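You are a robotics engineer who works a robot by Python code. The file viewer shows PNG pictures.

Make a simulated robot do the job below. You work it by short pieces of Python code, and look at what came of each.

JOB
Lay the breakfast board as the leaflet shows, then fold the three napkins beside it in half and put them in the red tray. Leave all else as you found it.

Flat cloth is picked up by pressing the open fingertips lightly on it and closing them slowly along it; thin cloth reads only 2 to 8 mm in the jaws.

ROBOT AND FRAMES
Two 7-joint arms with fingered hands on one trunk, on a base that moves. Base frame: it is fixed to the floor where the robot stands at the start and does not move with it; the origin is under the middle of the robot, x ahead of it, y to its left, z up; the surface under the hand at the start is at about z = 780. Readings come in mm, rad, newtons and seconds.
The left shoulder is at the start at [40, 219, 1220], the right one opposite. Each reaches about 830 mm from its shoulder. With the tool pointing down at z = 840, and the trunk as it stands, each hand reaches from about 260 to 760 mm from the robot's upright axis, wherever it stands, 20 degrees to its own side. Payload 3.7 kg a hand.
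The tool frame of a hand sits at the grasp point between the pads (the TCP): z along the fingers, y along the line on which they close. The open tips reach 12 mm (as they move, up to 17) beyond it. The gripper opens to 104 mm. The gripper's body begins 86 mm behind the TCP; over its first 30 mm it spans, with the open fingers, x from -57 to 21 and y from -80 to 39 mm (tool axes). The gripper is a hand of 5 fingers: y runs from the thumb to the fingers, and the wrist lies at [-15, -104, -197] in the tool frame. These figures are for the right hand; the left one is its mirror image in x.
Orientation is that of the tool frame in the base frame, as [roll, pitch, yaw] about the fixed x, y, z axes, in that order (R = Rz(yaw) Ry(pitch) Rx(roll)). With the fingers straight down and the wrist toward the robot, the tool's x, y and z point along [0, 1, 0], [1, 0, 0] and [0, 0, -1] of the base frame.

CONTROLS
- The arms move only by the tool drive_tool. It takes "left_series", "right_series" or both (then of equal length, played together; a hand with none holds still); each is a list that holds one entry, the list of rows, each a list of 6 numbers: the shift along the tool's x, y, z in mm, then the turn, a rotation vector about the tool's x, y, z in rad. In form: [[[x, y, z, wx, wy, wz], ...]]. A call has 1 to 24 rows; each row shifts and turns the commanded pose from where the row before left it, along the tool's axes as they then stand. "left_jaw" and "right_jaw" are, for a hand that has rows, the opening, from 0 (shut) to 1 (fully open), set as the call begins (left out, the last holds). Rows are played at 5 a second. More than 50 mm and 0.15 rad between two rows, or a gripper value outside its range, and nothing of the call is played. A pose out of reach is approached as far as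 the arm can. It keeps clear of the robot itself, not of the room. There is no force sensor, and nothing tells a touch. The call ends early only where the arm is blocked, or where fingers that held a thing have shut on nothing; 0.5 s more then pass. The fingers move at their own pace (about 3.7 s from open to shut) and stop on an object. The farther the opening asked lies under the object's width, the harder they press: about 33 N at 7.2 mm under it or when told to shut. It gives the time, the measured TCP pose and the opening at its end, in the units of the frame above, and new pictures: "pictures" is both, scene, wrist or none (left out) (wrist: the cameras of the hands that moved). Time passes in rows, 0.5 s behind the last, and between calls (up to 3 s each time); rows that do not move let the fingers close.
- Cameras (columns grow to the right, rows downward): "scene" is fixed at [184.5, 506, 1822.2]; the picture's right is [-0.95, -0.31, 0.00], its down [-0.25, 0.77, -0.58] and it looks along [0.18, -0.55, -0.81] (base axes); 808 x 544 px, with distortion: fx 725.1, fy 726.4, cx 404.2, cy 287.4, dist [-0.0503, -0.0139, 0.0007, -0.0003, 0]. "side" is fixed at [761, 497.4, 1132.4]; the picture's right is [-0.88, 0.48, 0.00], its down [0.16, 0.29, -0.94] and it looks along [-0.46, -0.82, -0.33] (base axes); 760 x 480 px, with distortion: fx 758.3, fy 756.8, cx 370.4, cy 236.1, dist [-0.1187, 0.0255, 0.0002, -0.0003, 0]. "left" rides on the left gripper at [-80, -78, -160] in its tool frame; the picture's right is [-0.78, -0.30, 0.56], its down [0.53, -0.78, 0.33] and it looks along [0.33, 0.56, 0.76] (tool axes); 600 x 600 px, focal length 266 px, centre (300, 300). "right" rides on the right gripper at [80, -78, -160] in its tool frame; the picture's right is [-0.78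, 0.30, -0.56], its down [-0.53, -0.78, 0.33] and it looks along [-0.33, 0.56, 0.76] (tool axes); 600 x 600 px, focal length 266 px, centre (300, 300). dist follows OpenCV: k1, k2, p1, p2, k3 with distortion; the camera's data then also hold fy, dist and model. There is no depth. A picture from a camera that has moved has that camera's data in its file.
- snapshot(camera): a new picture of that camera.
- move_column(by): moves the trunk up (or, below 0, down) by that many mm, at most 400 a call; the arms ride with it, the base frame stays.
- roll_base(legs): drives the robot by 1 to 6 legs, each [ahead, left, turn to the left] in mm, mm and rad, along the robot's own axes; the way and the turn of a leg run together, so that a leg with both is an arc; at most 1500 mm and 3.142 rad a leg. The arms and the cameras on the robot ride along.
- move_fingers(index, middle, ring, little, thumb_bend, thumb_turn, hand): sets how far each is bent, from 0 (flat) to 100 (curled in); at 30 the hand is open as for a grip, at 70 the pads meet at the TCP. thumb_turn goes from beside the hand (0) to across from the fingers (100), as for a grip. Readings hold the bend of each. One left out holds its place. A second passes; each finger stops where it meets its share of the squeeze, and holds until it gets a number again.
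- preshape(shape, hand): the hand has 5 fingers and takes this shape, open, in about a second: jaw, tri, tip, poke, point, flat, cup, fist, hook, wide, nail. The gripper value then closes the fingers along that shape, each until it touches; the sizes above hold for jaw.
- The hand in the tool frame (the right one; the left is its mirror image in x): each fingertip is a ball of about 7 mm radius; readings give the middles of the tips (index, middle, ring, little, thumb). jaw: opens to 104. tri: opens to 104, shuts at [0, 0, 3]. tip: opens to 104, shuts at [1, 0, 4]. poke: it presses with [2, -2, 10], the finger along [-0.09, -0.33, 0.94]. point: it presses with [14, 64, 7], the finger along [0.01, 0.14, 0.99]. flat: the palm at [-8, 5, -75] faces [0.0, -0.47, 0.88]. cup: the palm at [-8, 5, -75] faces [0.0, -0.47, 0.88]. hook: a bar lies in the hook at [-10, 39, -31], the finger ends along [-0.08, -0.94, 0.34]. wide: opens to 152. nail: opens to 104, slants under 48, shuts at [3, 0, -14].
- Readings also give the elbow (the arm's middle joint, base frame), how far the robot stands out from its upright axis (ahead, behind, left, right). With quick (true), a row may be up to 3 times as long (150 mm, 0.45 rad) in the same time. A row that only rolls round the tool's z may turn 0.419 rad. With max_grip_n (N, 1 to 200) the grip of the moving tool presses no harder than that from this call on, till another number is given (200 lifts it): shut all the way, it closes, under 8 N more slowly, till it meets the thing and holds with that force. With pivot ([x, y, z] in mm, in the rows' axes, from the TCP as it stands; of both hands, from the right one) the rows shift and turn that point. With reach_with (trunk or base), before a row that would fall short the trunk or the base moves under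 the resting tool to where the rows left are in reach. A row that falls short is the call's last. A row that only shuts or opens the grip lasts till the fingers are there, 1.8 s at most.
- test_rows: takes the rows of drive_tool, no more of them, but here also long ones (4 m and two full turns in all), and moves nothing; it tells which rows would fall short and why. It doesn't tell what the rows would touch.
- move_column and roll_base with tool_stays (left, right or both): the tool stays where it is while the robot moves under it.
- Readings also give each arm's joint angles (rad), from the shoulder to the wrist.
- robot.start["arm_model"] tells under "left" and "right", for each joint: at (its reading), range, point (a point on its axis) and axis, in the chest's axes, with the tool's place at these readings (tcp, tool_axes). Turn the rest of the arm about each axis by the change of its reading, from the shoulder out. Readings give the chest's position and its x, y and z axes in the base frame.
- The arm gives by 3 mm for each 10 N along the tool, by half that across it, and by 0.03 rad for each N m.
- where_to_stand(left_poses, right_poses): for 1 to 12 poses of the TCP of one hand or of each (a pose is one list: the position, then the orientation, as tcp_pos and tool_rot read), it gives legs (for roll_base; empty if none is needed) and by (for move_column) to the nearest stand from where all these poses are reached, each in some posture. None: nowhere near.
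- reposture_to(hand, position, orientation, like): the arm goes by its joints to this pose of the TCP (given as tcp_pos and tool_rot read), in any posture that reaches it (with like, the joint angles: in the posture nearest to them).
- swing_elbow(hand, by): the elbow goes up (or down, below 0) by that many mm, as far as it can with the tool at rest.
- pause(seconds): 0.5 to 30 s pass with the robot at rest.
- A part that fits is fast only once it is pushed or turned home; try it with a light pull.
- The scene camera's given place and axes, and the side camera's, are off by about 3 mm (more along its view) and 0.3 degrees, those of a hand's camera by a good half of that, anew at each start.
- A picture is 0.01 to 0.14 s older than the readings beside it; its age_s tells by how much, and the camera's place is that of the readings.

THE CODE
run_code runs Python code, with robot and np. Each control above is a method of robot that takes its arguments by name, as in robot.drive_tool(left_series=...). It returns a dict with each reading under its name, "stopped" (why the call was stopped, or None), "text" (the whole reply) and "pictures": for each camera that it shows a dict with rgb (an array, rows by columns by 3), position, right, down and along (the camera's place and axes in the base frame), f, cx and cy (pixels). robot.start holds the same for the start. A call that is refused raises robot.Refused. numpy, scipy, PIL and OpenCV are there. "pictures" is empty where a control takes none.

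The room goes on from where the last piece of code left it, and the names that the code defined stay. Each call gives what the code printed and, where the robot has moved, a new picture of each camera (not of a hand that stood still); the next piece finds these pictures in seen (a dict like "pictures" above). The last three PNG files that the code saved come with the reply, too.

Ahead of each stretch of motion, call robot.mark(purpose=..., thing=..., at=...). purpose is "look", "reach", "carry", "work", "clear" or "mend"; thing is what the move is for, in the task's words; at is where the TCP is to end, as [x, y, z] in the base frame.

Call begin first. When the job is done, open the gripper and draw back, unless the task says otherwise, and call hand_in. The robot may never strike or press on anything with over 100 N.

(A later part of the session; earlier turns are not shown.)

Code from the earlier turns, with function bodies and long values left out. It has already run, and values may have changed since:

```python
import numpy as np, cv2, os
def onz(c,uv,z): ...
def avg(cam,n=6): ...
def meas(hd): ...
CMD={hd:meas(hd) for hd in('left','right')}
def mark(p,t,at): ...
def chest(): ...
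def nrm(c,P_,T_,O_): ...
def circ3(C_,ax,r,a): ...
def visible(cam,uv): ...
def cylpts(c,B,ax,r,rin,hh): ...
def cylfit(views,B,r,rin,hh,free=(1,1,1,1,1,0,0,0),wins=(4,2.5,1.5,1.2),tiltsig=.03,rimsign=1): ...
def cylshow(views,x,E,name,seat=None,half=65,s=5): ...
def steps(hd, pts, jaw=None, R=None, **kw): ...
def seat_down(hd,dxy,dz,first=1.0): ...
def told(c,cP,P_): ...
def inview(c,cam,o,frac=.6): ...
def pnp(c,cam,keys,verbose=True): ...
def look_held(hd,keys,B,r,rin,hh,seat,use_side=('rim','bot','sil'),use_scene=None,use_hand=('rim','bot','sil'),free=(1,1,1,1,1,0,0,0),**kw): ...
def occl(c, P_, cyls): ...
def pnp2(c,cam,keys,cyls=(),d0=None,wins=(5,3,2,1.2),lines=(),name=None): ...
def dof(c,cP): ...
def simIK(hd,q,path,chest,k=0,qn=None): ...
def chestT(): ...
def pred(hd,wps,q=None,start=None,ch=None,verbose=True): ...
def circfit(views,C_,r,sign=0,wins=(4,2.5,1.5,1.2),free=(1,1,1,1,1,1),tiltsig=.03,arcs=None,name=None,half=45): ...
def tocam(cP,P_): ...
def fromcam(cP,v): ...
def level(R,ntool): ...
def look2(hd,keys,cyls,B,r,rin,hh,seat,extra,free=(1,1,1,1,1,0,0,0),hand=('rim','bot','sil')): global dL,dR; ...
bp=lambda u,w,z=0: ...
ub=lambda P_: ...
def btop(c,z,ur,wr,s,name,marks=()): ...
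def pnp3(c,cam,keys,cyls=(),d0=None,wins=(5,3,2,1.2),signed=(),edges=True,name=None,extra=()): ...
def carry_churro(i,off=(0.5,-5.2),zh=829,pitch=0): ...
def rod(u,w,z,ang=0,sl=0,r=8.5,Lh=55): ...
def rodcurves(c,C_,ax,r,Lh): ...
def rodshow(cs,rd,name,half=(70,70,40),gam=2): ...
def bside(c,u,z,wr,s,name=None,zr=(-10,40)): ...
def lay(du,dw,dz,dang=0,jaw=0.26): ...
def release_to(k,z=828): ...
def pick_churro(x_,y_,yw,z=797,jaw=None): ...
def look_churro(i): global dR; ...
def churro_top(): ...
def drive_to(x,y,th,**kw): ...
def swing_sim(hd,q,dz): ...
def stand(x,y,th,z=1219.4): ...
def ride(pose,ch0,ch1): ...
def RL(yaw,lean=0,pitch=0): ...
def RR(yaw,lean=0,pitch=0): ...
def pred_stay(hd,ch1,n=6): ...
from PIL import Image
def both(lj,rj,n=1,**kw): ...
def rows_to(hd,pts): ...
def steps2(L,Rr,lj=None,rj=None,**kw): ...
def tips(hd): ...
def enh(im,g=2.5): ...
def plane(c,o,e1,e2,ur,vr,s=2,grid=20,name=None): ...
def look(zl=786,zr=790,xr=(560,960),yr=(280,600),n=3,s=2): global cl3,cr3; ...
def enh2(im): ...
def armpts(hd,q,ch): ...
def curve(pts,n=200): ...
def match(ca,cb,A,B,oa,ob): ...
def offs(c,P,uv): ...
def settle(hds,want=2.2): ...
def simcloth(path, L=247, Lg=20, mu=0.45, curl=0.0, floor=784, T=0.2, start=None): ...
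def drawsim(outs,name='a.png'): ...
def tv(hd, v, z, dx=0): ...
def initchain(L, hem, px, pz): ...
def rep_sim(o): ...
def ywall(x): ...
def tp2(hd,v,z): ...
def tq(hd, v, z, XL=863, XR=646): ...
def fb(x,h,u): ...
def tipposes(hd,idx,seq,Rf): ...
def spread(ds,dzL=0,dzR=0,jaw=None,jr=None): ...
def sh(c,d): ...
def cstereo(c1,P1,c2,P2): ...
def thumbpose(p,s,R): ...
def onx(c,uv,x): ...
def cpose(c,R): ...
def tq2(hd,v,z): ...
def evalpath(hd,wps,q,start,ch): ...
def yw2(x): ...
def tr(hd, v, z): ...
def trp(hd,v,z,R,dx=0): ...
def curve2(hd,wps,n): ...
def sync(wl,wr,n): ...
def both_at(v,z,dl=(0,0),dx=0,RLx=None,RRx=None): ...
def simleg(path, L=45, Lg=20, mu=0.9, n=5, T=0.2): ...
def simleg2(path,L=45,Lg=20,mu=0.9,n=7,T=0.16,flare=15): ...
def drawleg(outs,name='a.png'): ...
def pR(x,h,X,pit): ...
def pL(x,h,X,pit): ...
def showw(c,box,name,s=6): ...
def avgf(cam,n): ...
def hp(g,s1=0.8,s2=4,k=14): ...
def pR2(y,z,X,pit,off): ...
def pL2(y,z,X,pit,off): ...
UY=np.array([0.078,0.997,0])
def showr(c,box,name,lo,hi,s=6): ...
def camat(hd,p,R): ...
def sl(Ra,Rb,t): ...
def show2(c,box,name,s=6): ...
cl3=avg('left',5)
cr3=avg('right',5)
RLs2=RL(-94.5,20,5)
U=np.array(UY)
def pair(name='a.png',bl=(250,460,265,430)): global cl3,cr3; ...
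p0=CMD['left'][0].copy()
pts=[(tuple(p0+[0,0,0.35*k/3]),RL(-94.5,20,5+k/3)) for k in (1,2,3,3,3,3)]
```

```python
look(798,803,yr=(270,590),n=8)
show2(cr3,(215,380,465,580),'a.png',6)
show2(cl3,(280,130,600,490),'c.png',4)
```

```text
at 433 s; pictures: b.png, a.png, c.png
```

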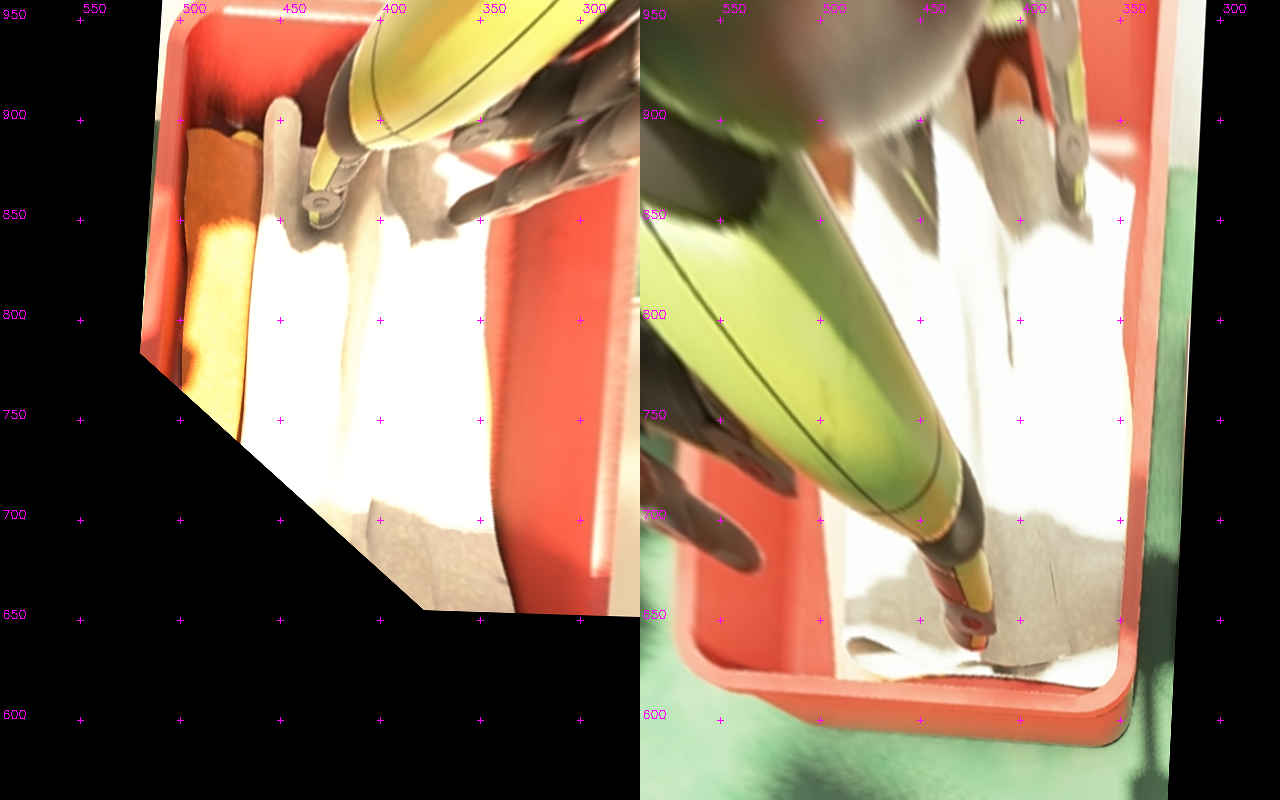

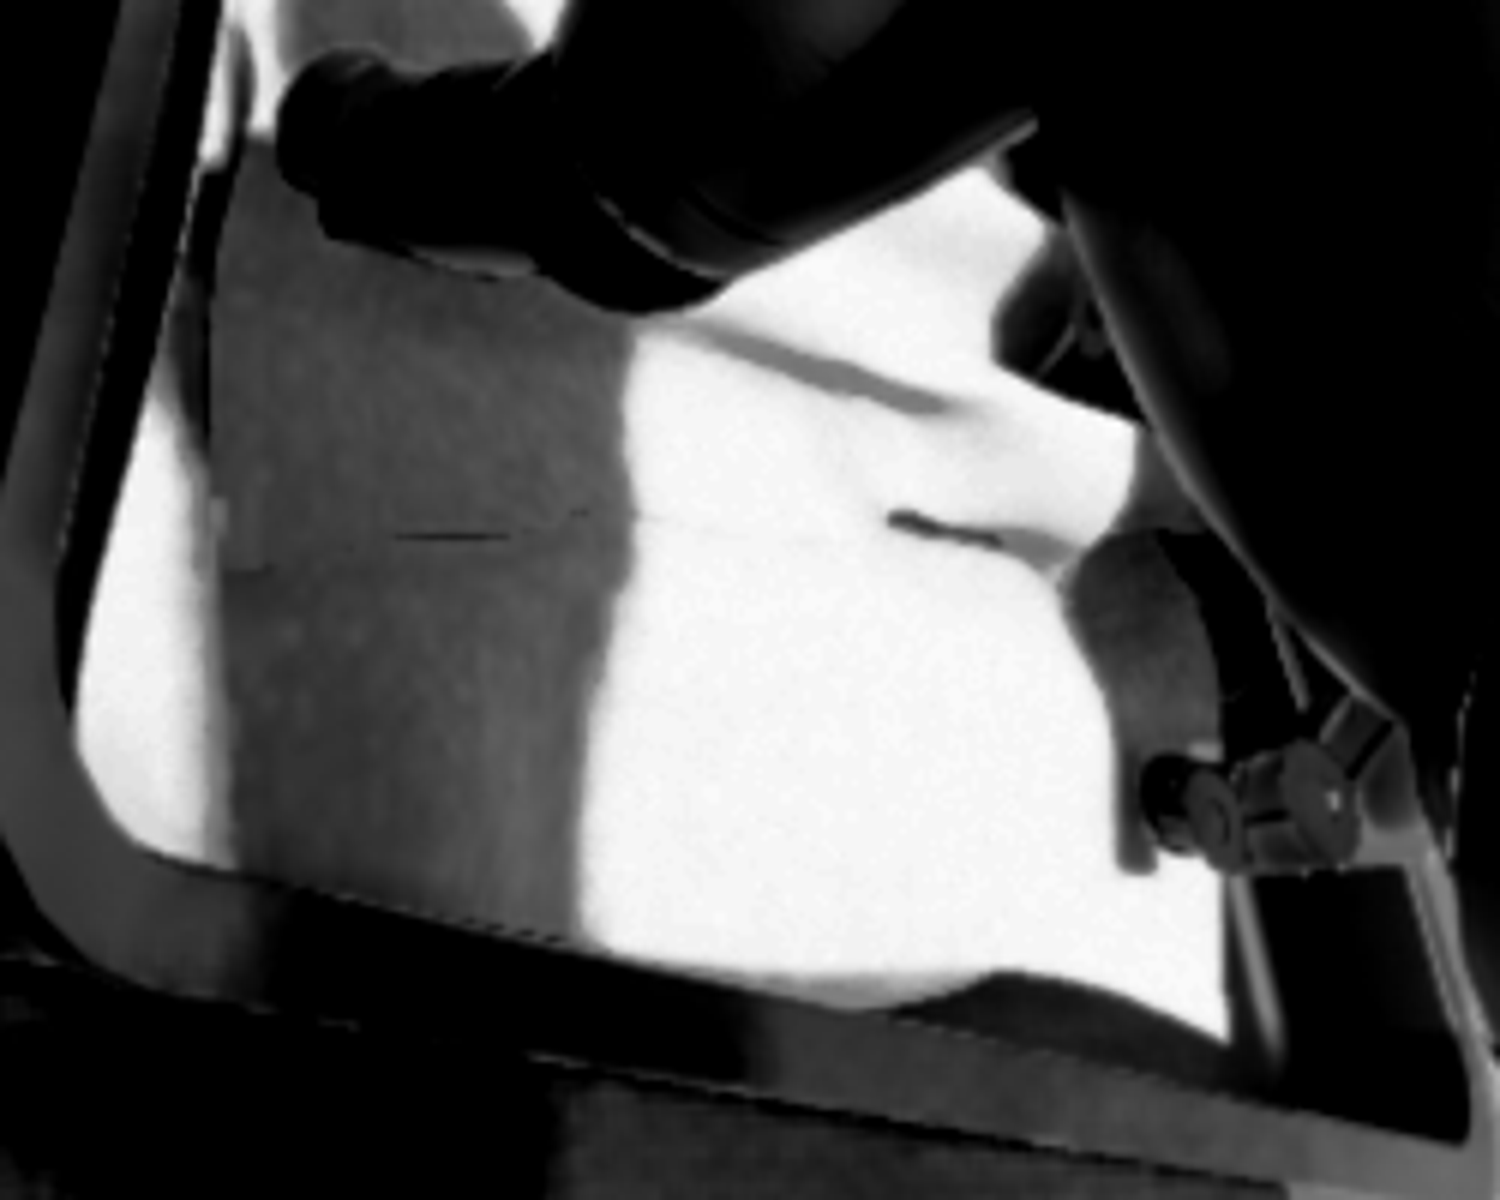

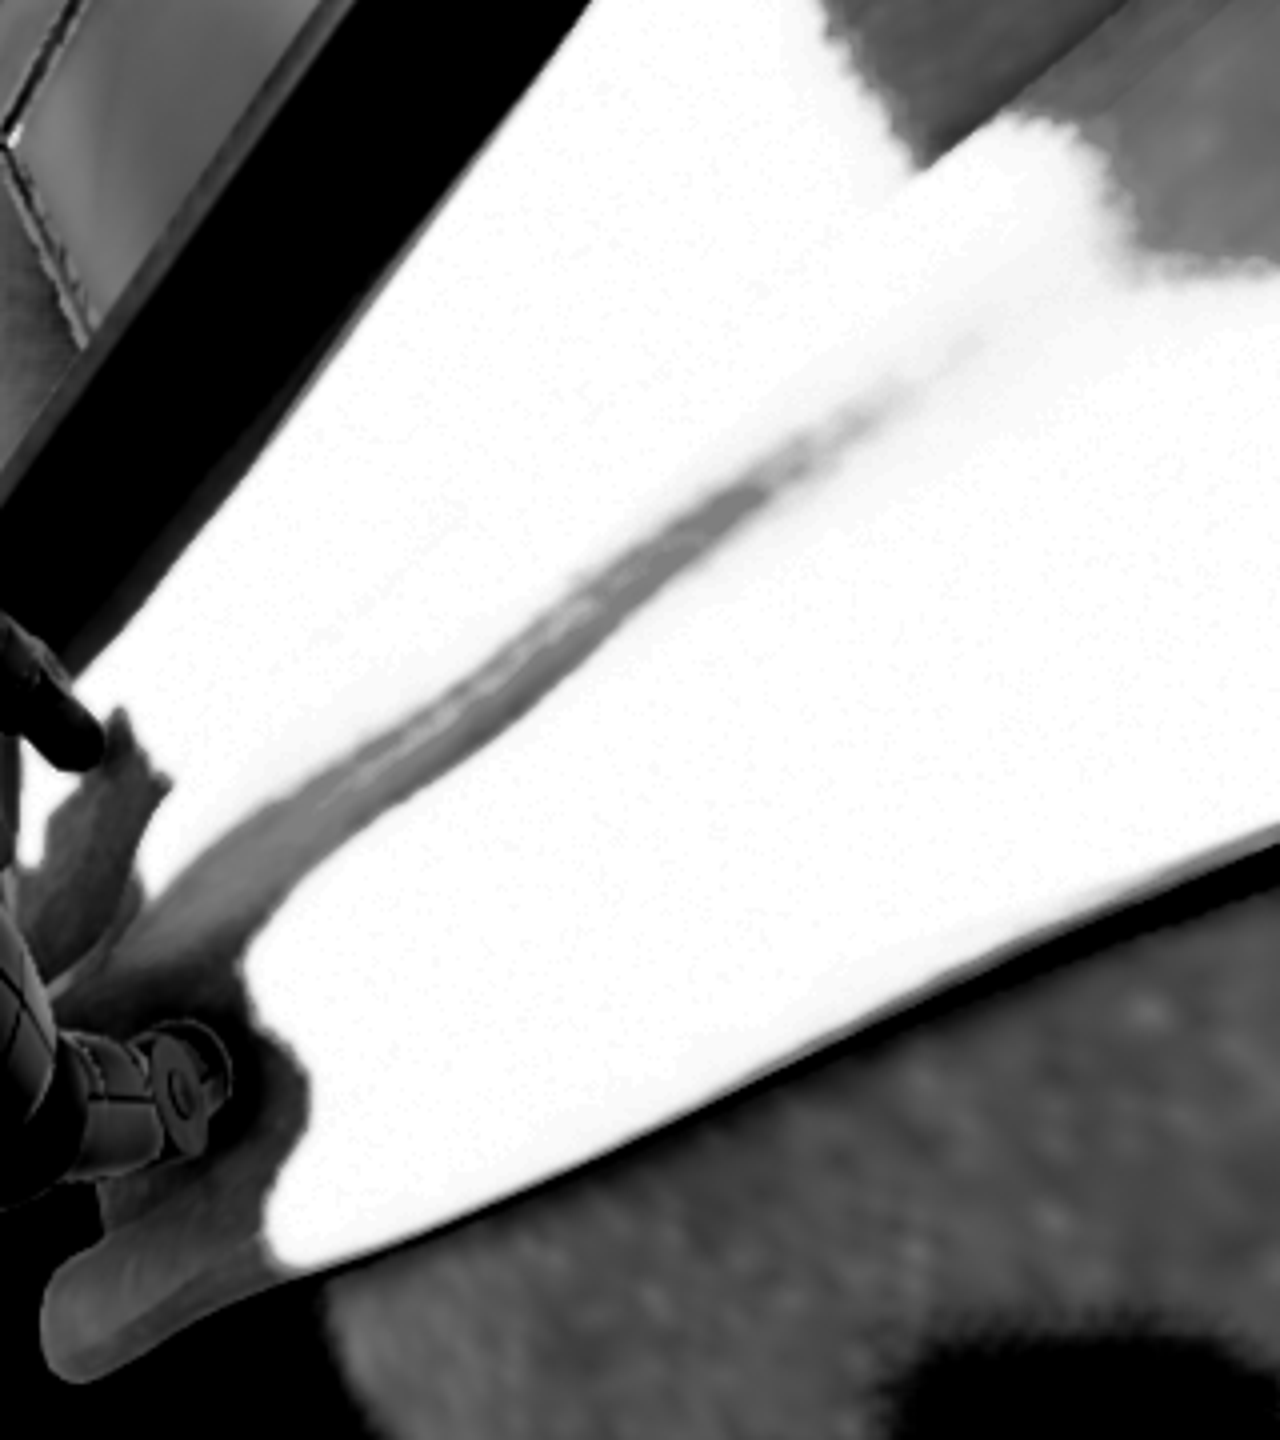

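```python
cr3=avg('right',24); cl3=avg('left',12)
def hp(c,box,name,s=8,k=3,gain=14):
    g=c['rgb'].astype(float).mean(2); b=cv2.GaussianBlur(g,(0,0),k)
    a=np.clip(128+gain*(g-b),0,255)[box[1]:box[3],box[0]:box[2]]
    Image.fromarray(a.astype(np.uint8)).resize(((box[2]-box[0])*s,(box[3]-box[1])*s),Image.BICUBIC).save(name)
hp(cr3,(300,420,450,570),'a.png',8,2,30)
showr(cr3,(370,440,450,560),'b.png',130,230,11)
Image.fromarray(cl3['rgb'][280:420,275:385]).resize((1100,1400),Image.BICUBIC).save('c.png')
```

```text
at 433 s; pictures: a.png, b.png, c.png
```

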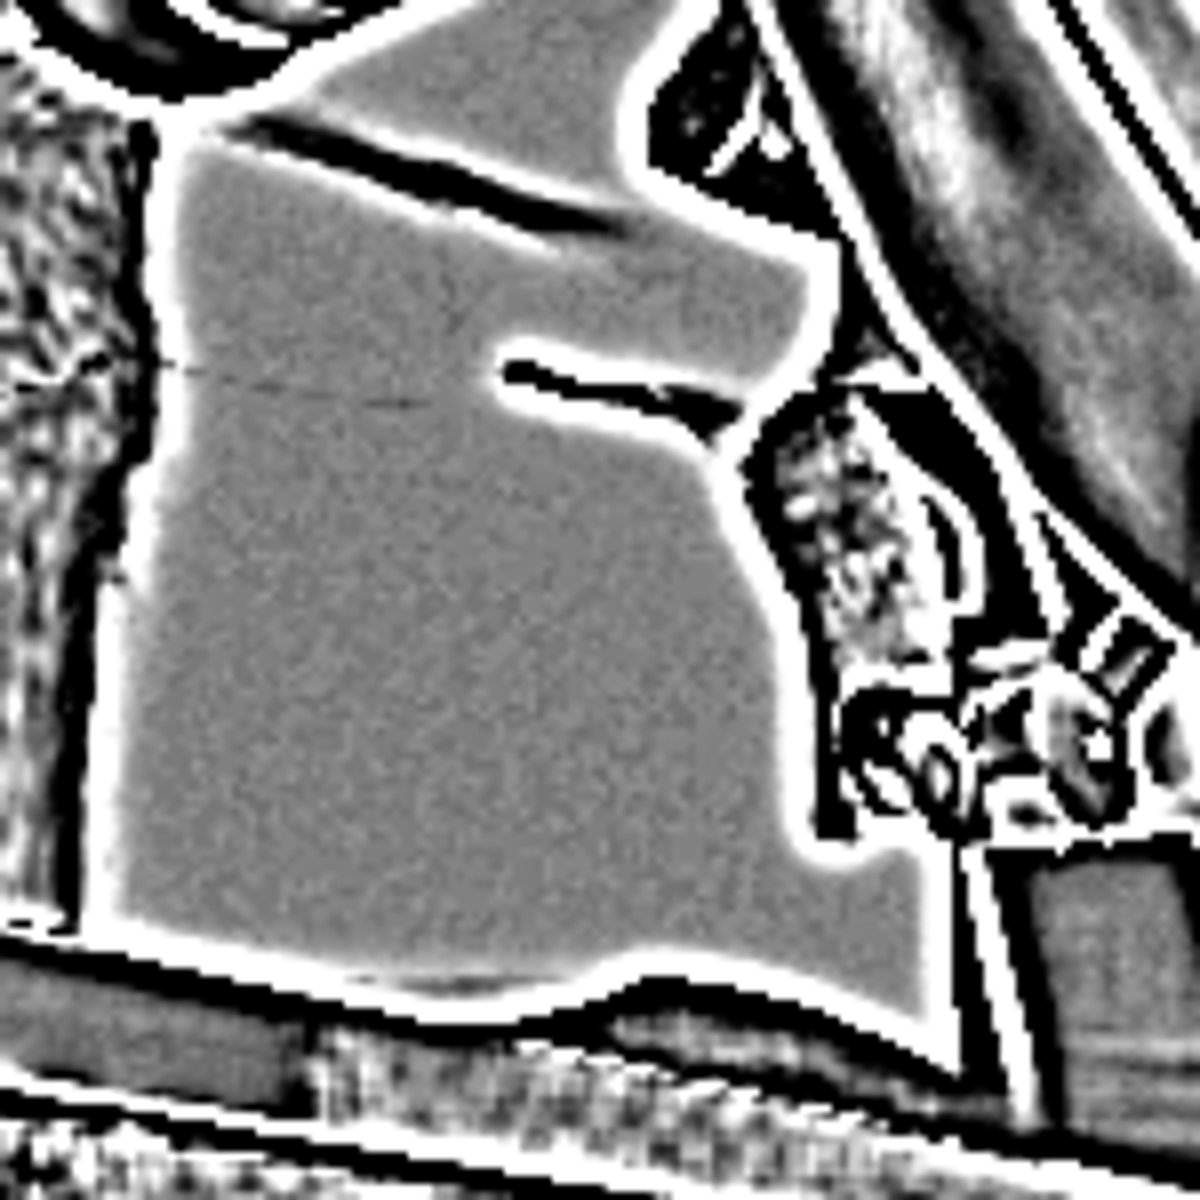

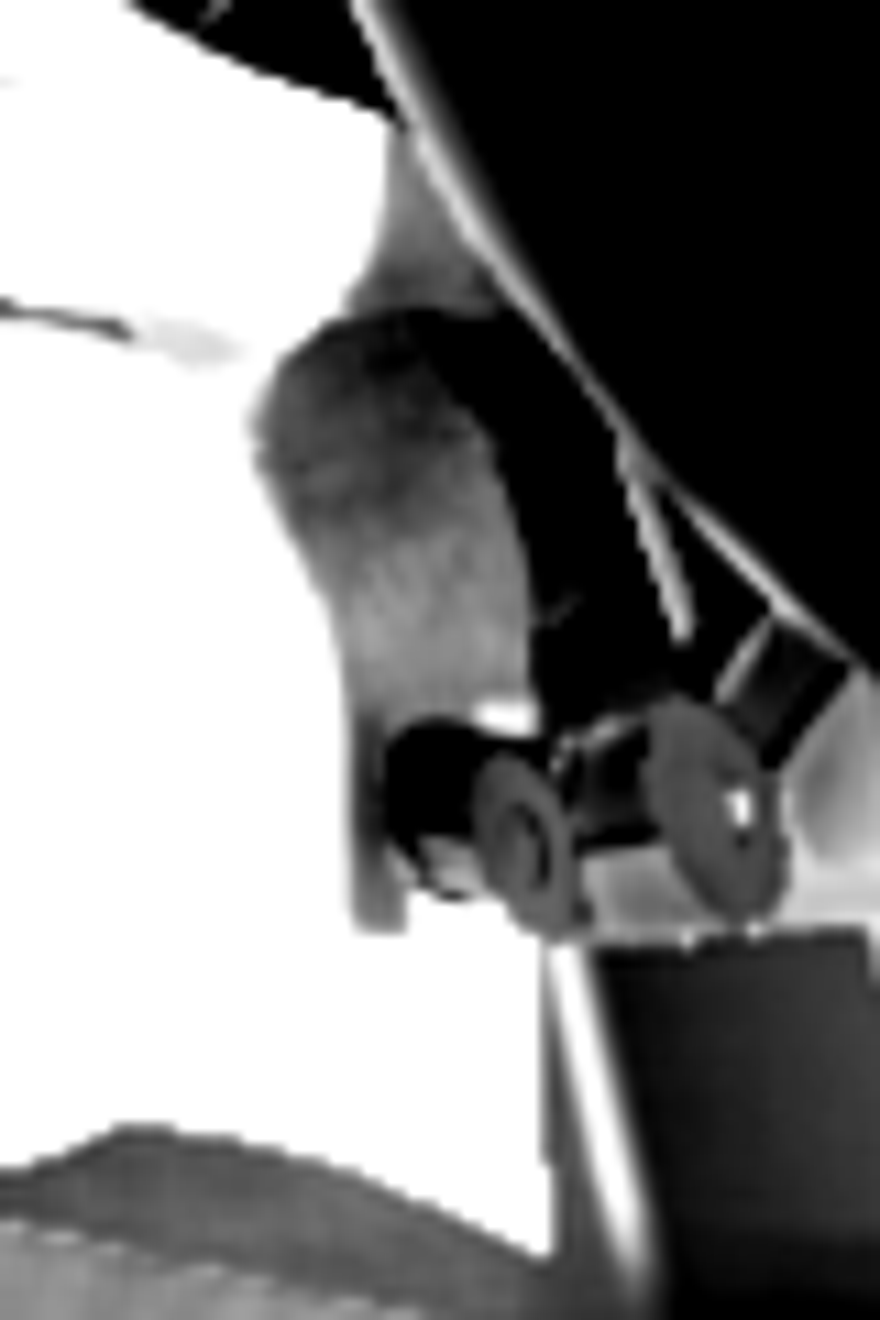

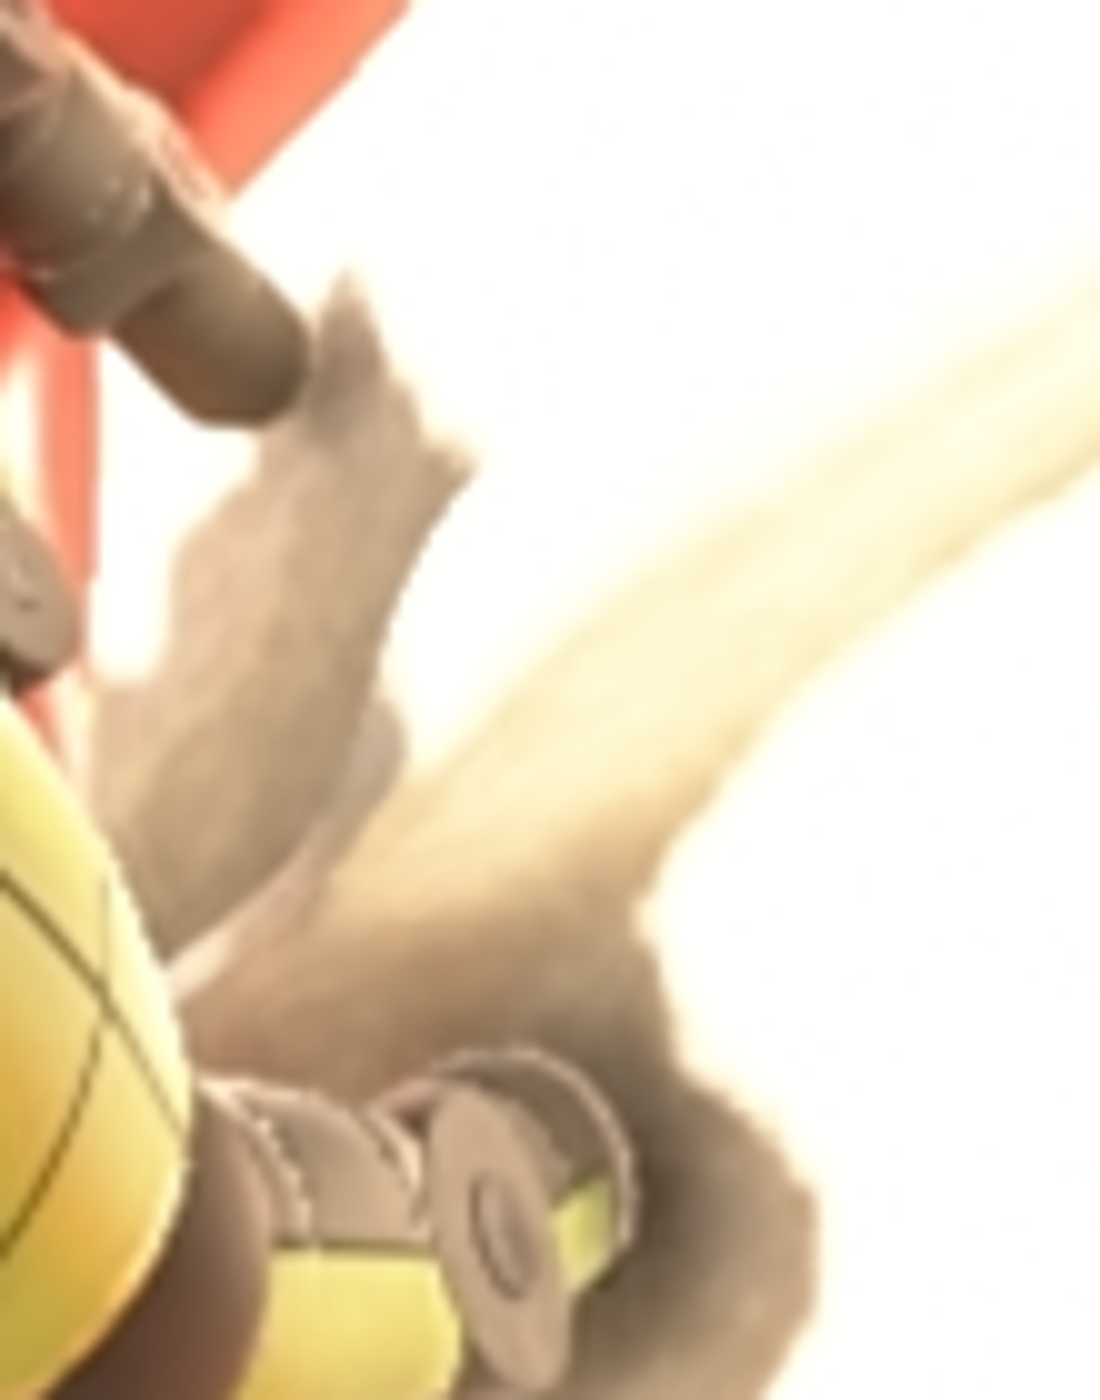

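```python
for nm,uv in dict(c=(215,575),c2=(250,570),h1=(400,537),h2=(580,512),h3=(780,538),g1=(895,518),g2=(1000,541),g3=(1065,555),rt=(1135,428),rt1=(1000,368),rt2=(940,400),rt3=(700,330),bc=(1228,1042),b2=(1000,970),b3=(800,975)).items():
    u=(215+uv[0]/6,380+uv[1]/6)
    print(nm,[np.round(onz(cr3,u,z)[0]-[5,14,5.5],0).tolist() for z in (799,803,812,818)])
print()
for nm,uv in dict(crest1=(230,830),crest2=(450,690),crest3=(600,580),foot1=(300,885),foot2=(500,735),foot3=(640,605),sil1=(170,785),sil2=(138,880),sil3=(60,985),bh=(75,675),bh2=(240,480),loop=(60,1350),fold2=(600,1160)).items():
    u=(280+uv[0]/4,130+uv[1]/4)
    print(nm,[np.round(onz(cl3,u,z)[0],0).tolist() for z in (792,798,805,812)])
print(cl3['position'])
```

```text
c [[631.0, 361.0, 794.0], [627.0, 360.0, 798.0], [620.0, 357.0, 806.0], [614.0, 356.0, 812.0]]
c2 [[636.0, 362.0, 794.0], [632.0, 361.0, 798.0], [624.0, 359.0, 806.0], [619.0, 357.0, 812.0]]
h1 [[659.0, 369.0, 794.0], [655.0, 368.0, 798.0], [646.0, 365.0, 806.0], [639.0, 363.0, 812.0]]
h2 [[694.0, 378.0, 794.0], [689.0, 376.0, 798.0], [678.0, 373.0, 806.0], [670.0, 371.0, 812.0]]
h3 [[744.0, 383.0, 794.0], [738.0, 381.0, 798.0], [723.0, 378.0, 806.0], [714.0, 375.0, 812.0]]
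g1 [[782.0, 392.0, 794.0], [775.0, 390.0, 798.0], [758.0, 386.0, 806.0], [747.0, 383.0, 812.0]]
g2 [[821.0, 395.0, 794.0], [813.0, 393.0, 798.0], [794.0, 389.0, 806.0], [781.0, 386.0, 812.0]]
g3 [[849.0, 398.0, 794.0], [840.0, 396.0, 798.0], [819.0, 391.0, 806.0], [805.0, 388.0, 812.0]]
rt [[903.0, 431.0, 794.0], [892.0, 428.0, 798.0], [868.0, 422.0, 806.0], [852.0, 417.0, 812.0]]
rt1 [[837.0, 429.0, 794.0], [828.0, 426.0, 798.0], [808.0, 419.0, 806.0], [795.0, 415.0, 812.0]]
rt2 [[807.0, 416.0, 794.0], [799.0, 414.0, 798.0], [781.0, 408.0, 806.0], [769.0, 404.0, 812.0]]
rt3 [[727.0, 409.0, 794.0], [721.0, 407.0, 798.0], [708.0, 401.0, 806.0], [699.0, 398.0, 812.0]]
bc [[872.0, 329.0, 794.0], [862.0, 328.0, 798.0], [840.0, 328.0, 806.0], [825.0, 328.0, 812.0]]
b2 [[793.0, 335.0, 794.0], [785.0, 335.0, 798.0], [767.0, 334.0, 806.0], [756.0, 333.0, 812.0]]
b3 [[737.0, 333.0, 794.0], [731.0, 333.0, 798.0], [717.0, 332.0, 806.0], [707.0, 331.0, 812.0]]

crest1 [[833.0, 396.0, 792.0], [828.0, 401.0, 798.0], [823.0, 406.0, 805.0], [817.0, 412.0, 812.0]]
crest2 [[787.0, 407.0, 792.0], [784.0, 411.0, 798.0], [782.0, 415.0, 805.0], [779.0, 420.0, 812.0]]
crest3 [[762.0, 410.0, 792.0], [761.0, 414.0, 798.0], [760.0, 419.0, 805.0], [758.0, 423.0, 812.0]]
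foot1 [[825.0, 413.0, 792.0], [820.0, 417.0, 798.0], [815.0, 421.0, 805.0], [810.0, 426.0, 812.0]]
foot2 [[785.0, 417.0, 792.0], [782.0, 421.0, 798.0], [780.0, 425.0, 805.0], [777.0, 429.0, 812.0]]
foot3 [[761.0, 416.0, 792.0], [760.0, 420.0, 798.0], [758.0, 424.0, 805.0], [757.0, 429.0, 812.0]]
sil1 [[842.0, 380.0, 792.0], [836.0, 385.0, 798.0], [830.0, 391.0, 805.0], [824.0, 398.0, 812.0]]
sil2 [[858.0, 389.0, 792.0], [852.0, 394.0, 798.0], [845.0, 400.0, 805.0], [838.0, 406.0, 812.0]]
sil3 [[888.0, 393.0, 792.0], [880.0, 398.0, 798.0], [872.0, 404.0, 805.0], [863.0, 409.0, 812.0]]
bh [[855.0, 338.0, 792.0], [849.0, 345.0, 798.0], [842.0, 354.0, 805.0], [835.0, 363.0, 812.0]]
bh2 [[798.0, 342.0, 792.0], [795.0, 349.0, 798.0], [791.0, 357.0, 805.0], [788.0, 366.0, 812.0]]
loop [[914.0, 449.0, 792.0], [906.0, 451.0, 798.0], [896.0, 454.0, 805.0], [886.0, 456.0, 812.0]]
fold2 [[804.0, 465.0, 792.0], [800.0, 466.0, 798.0], [796.0, 468.0, 805.0], [793.0, 469.0, 812.0]]
[735.5 490.8 915.7]
at 433 s; pictures: none, as the robot has not moved
```

```python
RLp=RL(-94.5,9,3.5)
pr,Rr_=meas('right')
for p in [(800,406,804),(797,360,815)]:
    cam=np.array(p)+RLp@np.array([-80,-78,-160.])
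    print(cam.round(),[np.linalg.norm(cam-(pr+Rr_@np.array(k))).round() for k in [(-55,25,-95),(-58,-10,-110),(-58,-60,-129),(-45,-104,-197)]])
mark('mend','white napkin',(800,406,804))
R1=CMD['left'][1]
r=steps2([(857.6,392,805),(856,392.5,811)],None)
pts=[((850,395,815),sl(R1,RLp,.1)),((838,398.5,816),sl(R1,RLp,.35)),((823,401.5,816),sl(R1,RLp,.6)),((810,404,815),sl(R1,RLp,.85)),((802,405.5,813),RLp),((800.5,406,809),RLp),((800.5,406,805.5),RLp),((800.5,406,803.5),RLp)]
r=steps2(pts,None,lj=0.22); tips('left')
def pair(name='a.png',br=(420,560,330,440),bl=(250,460,265,430)):
    global cl3,cr3
    cl3=avg('left',5); cr3=avg('right',5)
    A=Image.fromarray(cr3['rgb'][br[0]:br[1],br[2]:br[3]]).resize((660,840),Image.BICUBIC)
    B=Image.fromarray(cl3['rgb'][bl[0]:bl[1],bl[2]:bl[3]]).resize((660,840),Image.BICUBIC)
    Image.fromarray(np.hstack([np.array(A),np.array(B)])).save(name)
pair()
```

```text
[703. 501. 944.] [np.float64(84.0), np.float64(119.0), np.float64(171.0), np.float64(246.0)]
[700. 455. 955.] [np.float64(49.0), np.float64(77.0), np.float64(127.0), np.float64(201.0)]
left t 433.9 pos [854.7 393.1 810.8] err [-1.3  0.6 -0.2] [ 0.002  0.003 -0.004] w 49.9 q [1.089, 0.161, -1.243, 0.576, 1.852, -0.768, -1.592] stop None
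left t 435.9 pos [799.3 406.2 803.4] err [-1.2  0.2 -0.1] [ 0.002  0.004 -0.006] w 21.3 q [1.101, 0.272, -1.384, 0.799, 1.859, -0.845, -1.328] stop None
left tool [[-0.1, 18.3, 4.1], [0.5, -18.9, 3.1]] base [[798.3, 387.7, 800.4], [801.8, 424.7, 799.3]]
at 436 s; pictures: scene, left, side, a.png
```

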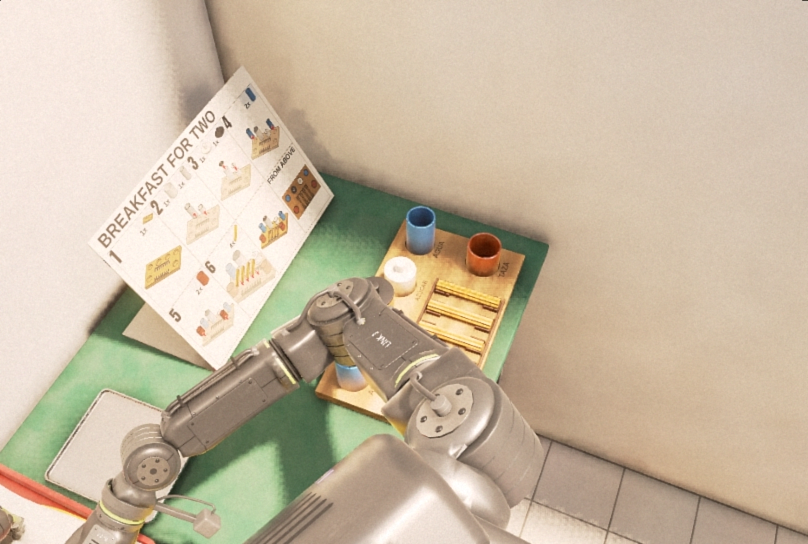

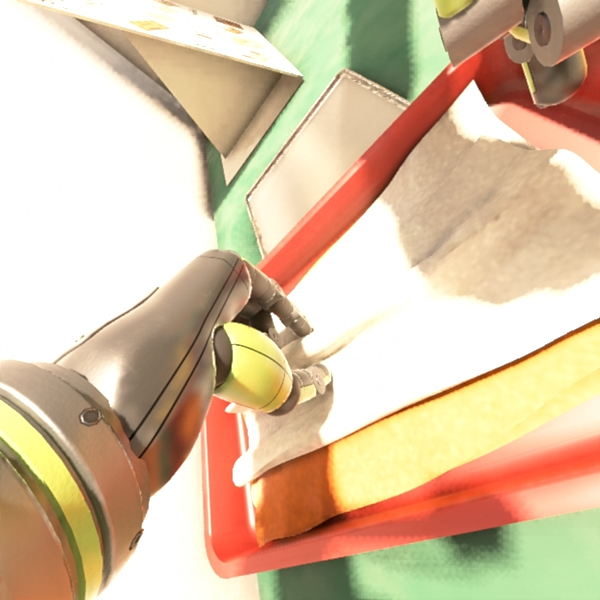

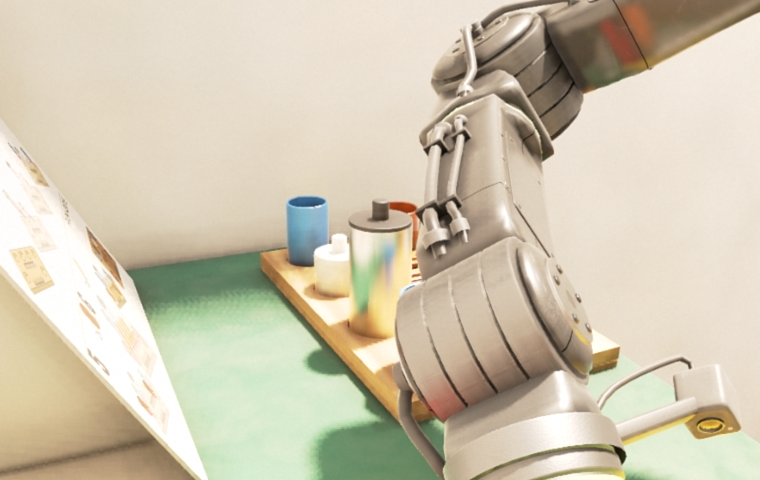

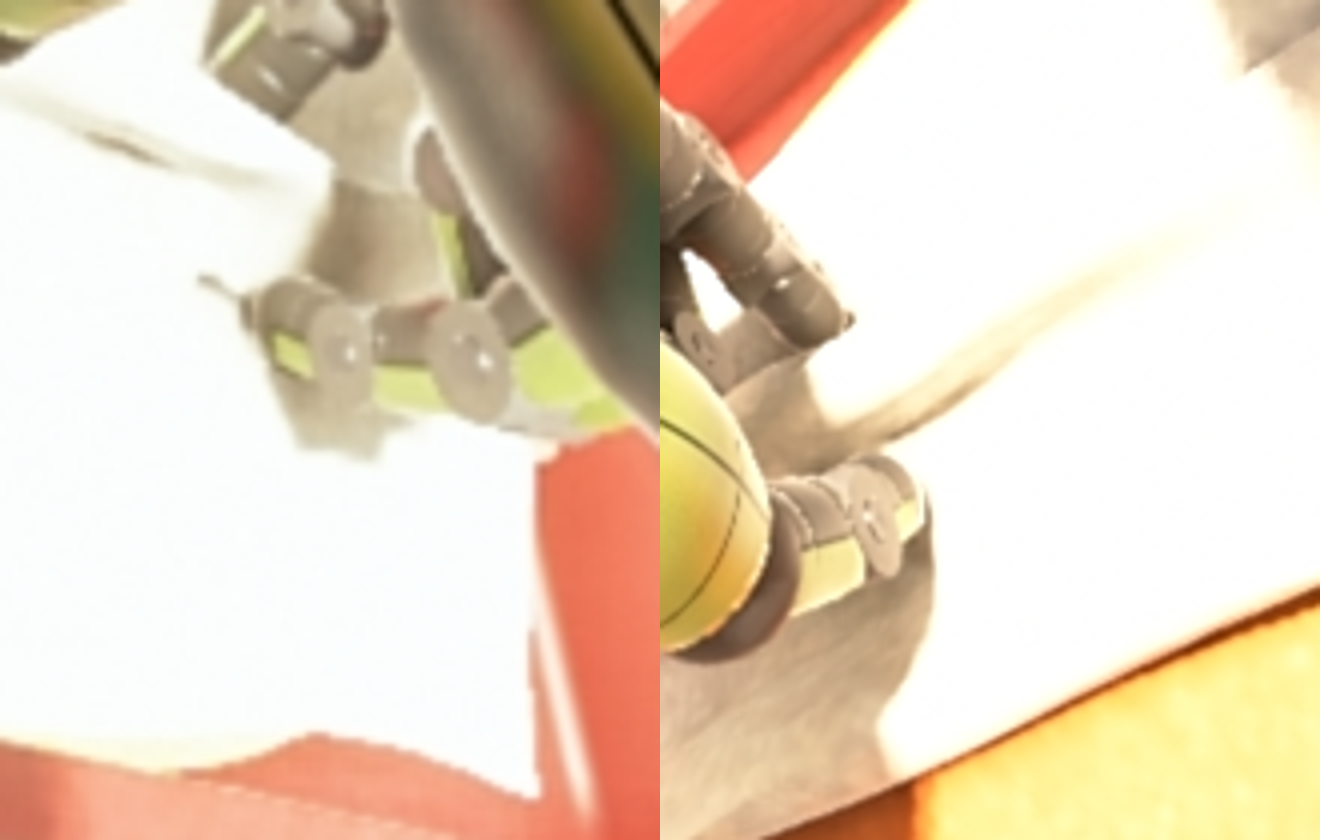

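```python
r=steps2([tuple(CMD['left'][0])]*5,None,lj=0.0,max_grip_n=8.5); tips('left')
r=steps2([(800.3,405,807),(800,402,811),(799.6,397,814)],None); tips('left')
pair()
look(798,803,yr=(270,590))
```

```text
left t 439.3 pos [800.6 405.8 803.1] err [ 0.1 -0.2 -0.4] [ 0.002  0.004 -0.004] w 0.0 q [1.101, 0.264, -1.382, 0.785, 1.861, -0.848, -1.335] stop None
left tool [[-4.2, 2.2, 5.0], [8.3, 0.0, 3.1]] base [[797.0, 403.6, 797.7], [809.2, 405.0, 801.3]]
left t 440.3 pos [799.4 396.4 813.6] err [-0.2 -0.6 -0.4] [ 0.002  0.004 -0.006] w 0.0 q [1.121, 0.26, -1.389, 0.812, 1.843, -0.848, -1.29] stop None
left tool [[-4.2, 2.2, 5.0], [8.3, 0.0, 3.1]] base [[795.8, 394.2, 808.2], [808.0, 395.6, 811.8]]
at 440 s; pictures: scene, left, side, a.png, b.png
```

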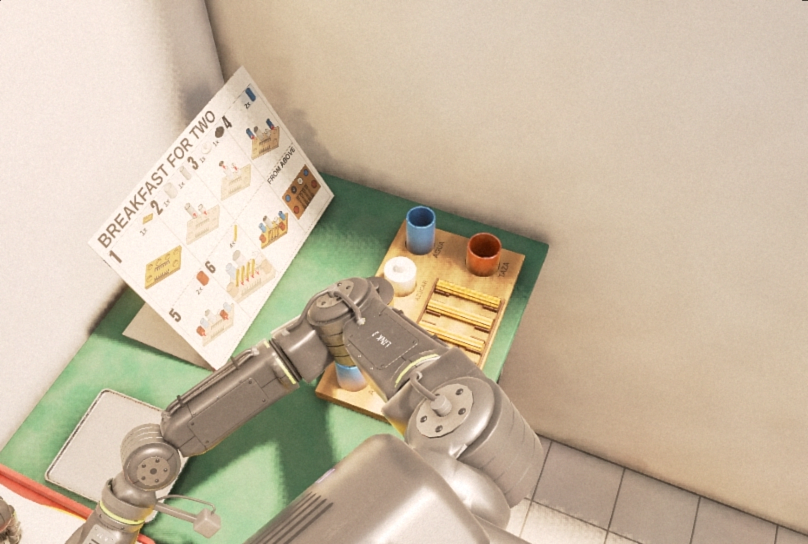

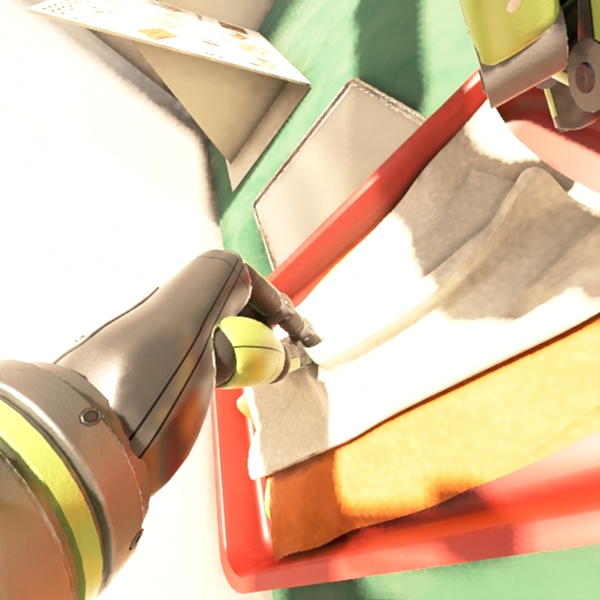

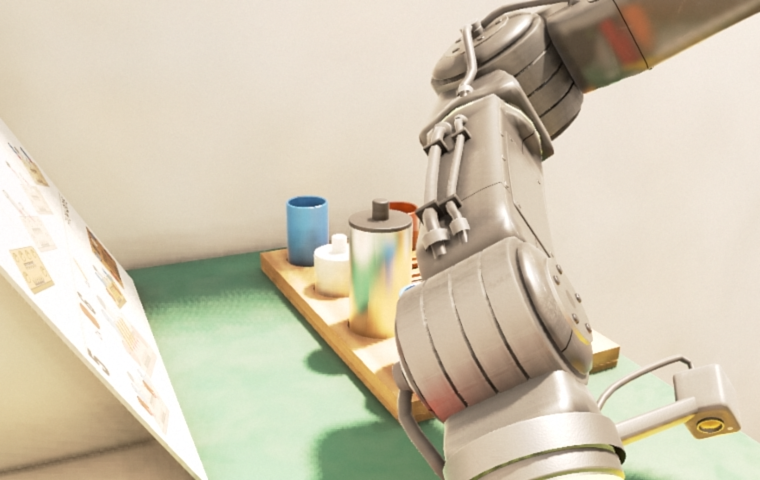

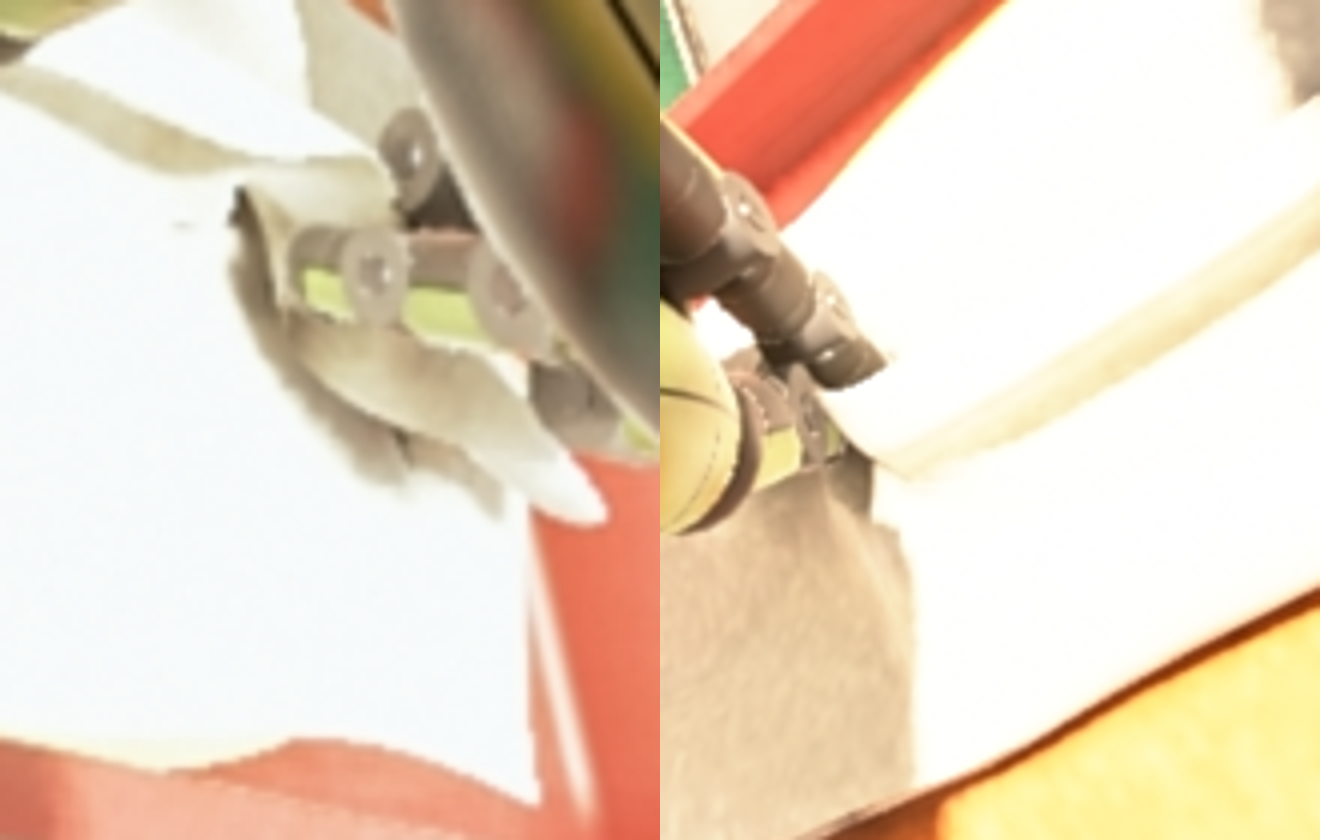

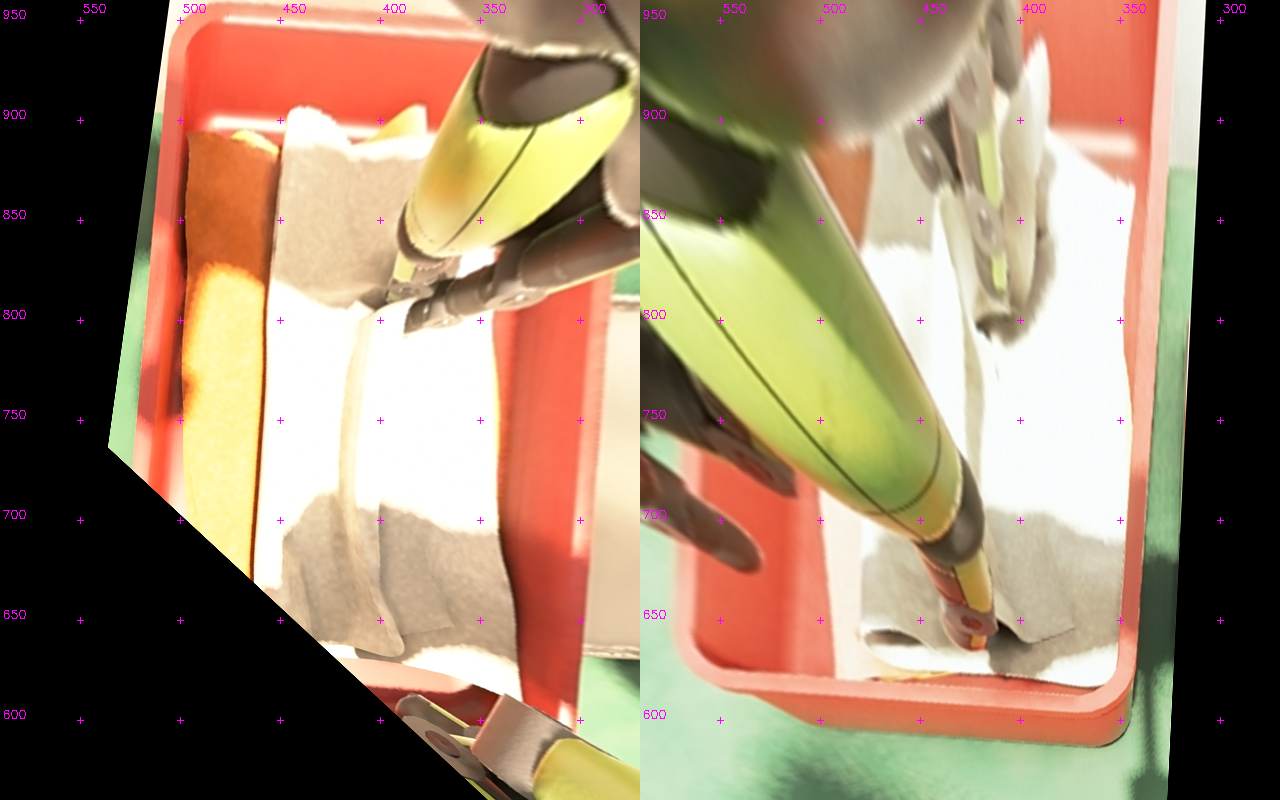

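```python
cr3=avg('right',12); cl3=avg('left',8)
show2(cr3,(215,330,465,580),'a.png',6)
Image.fromarray(cr3['rgb'][430:530,345:445]).resize((1200,1200),Image.BICUBIC).save('b.png')
show2(cl3,(230,90,600,500),'c.png',3)
```

```text
at 440 s; pictures: a.png, b.png, c.png
```

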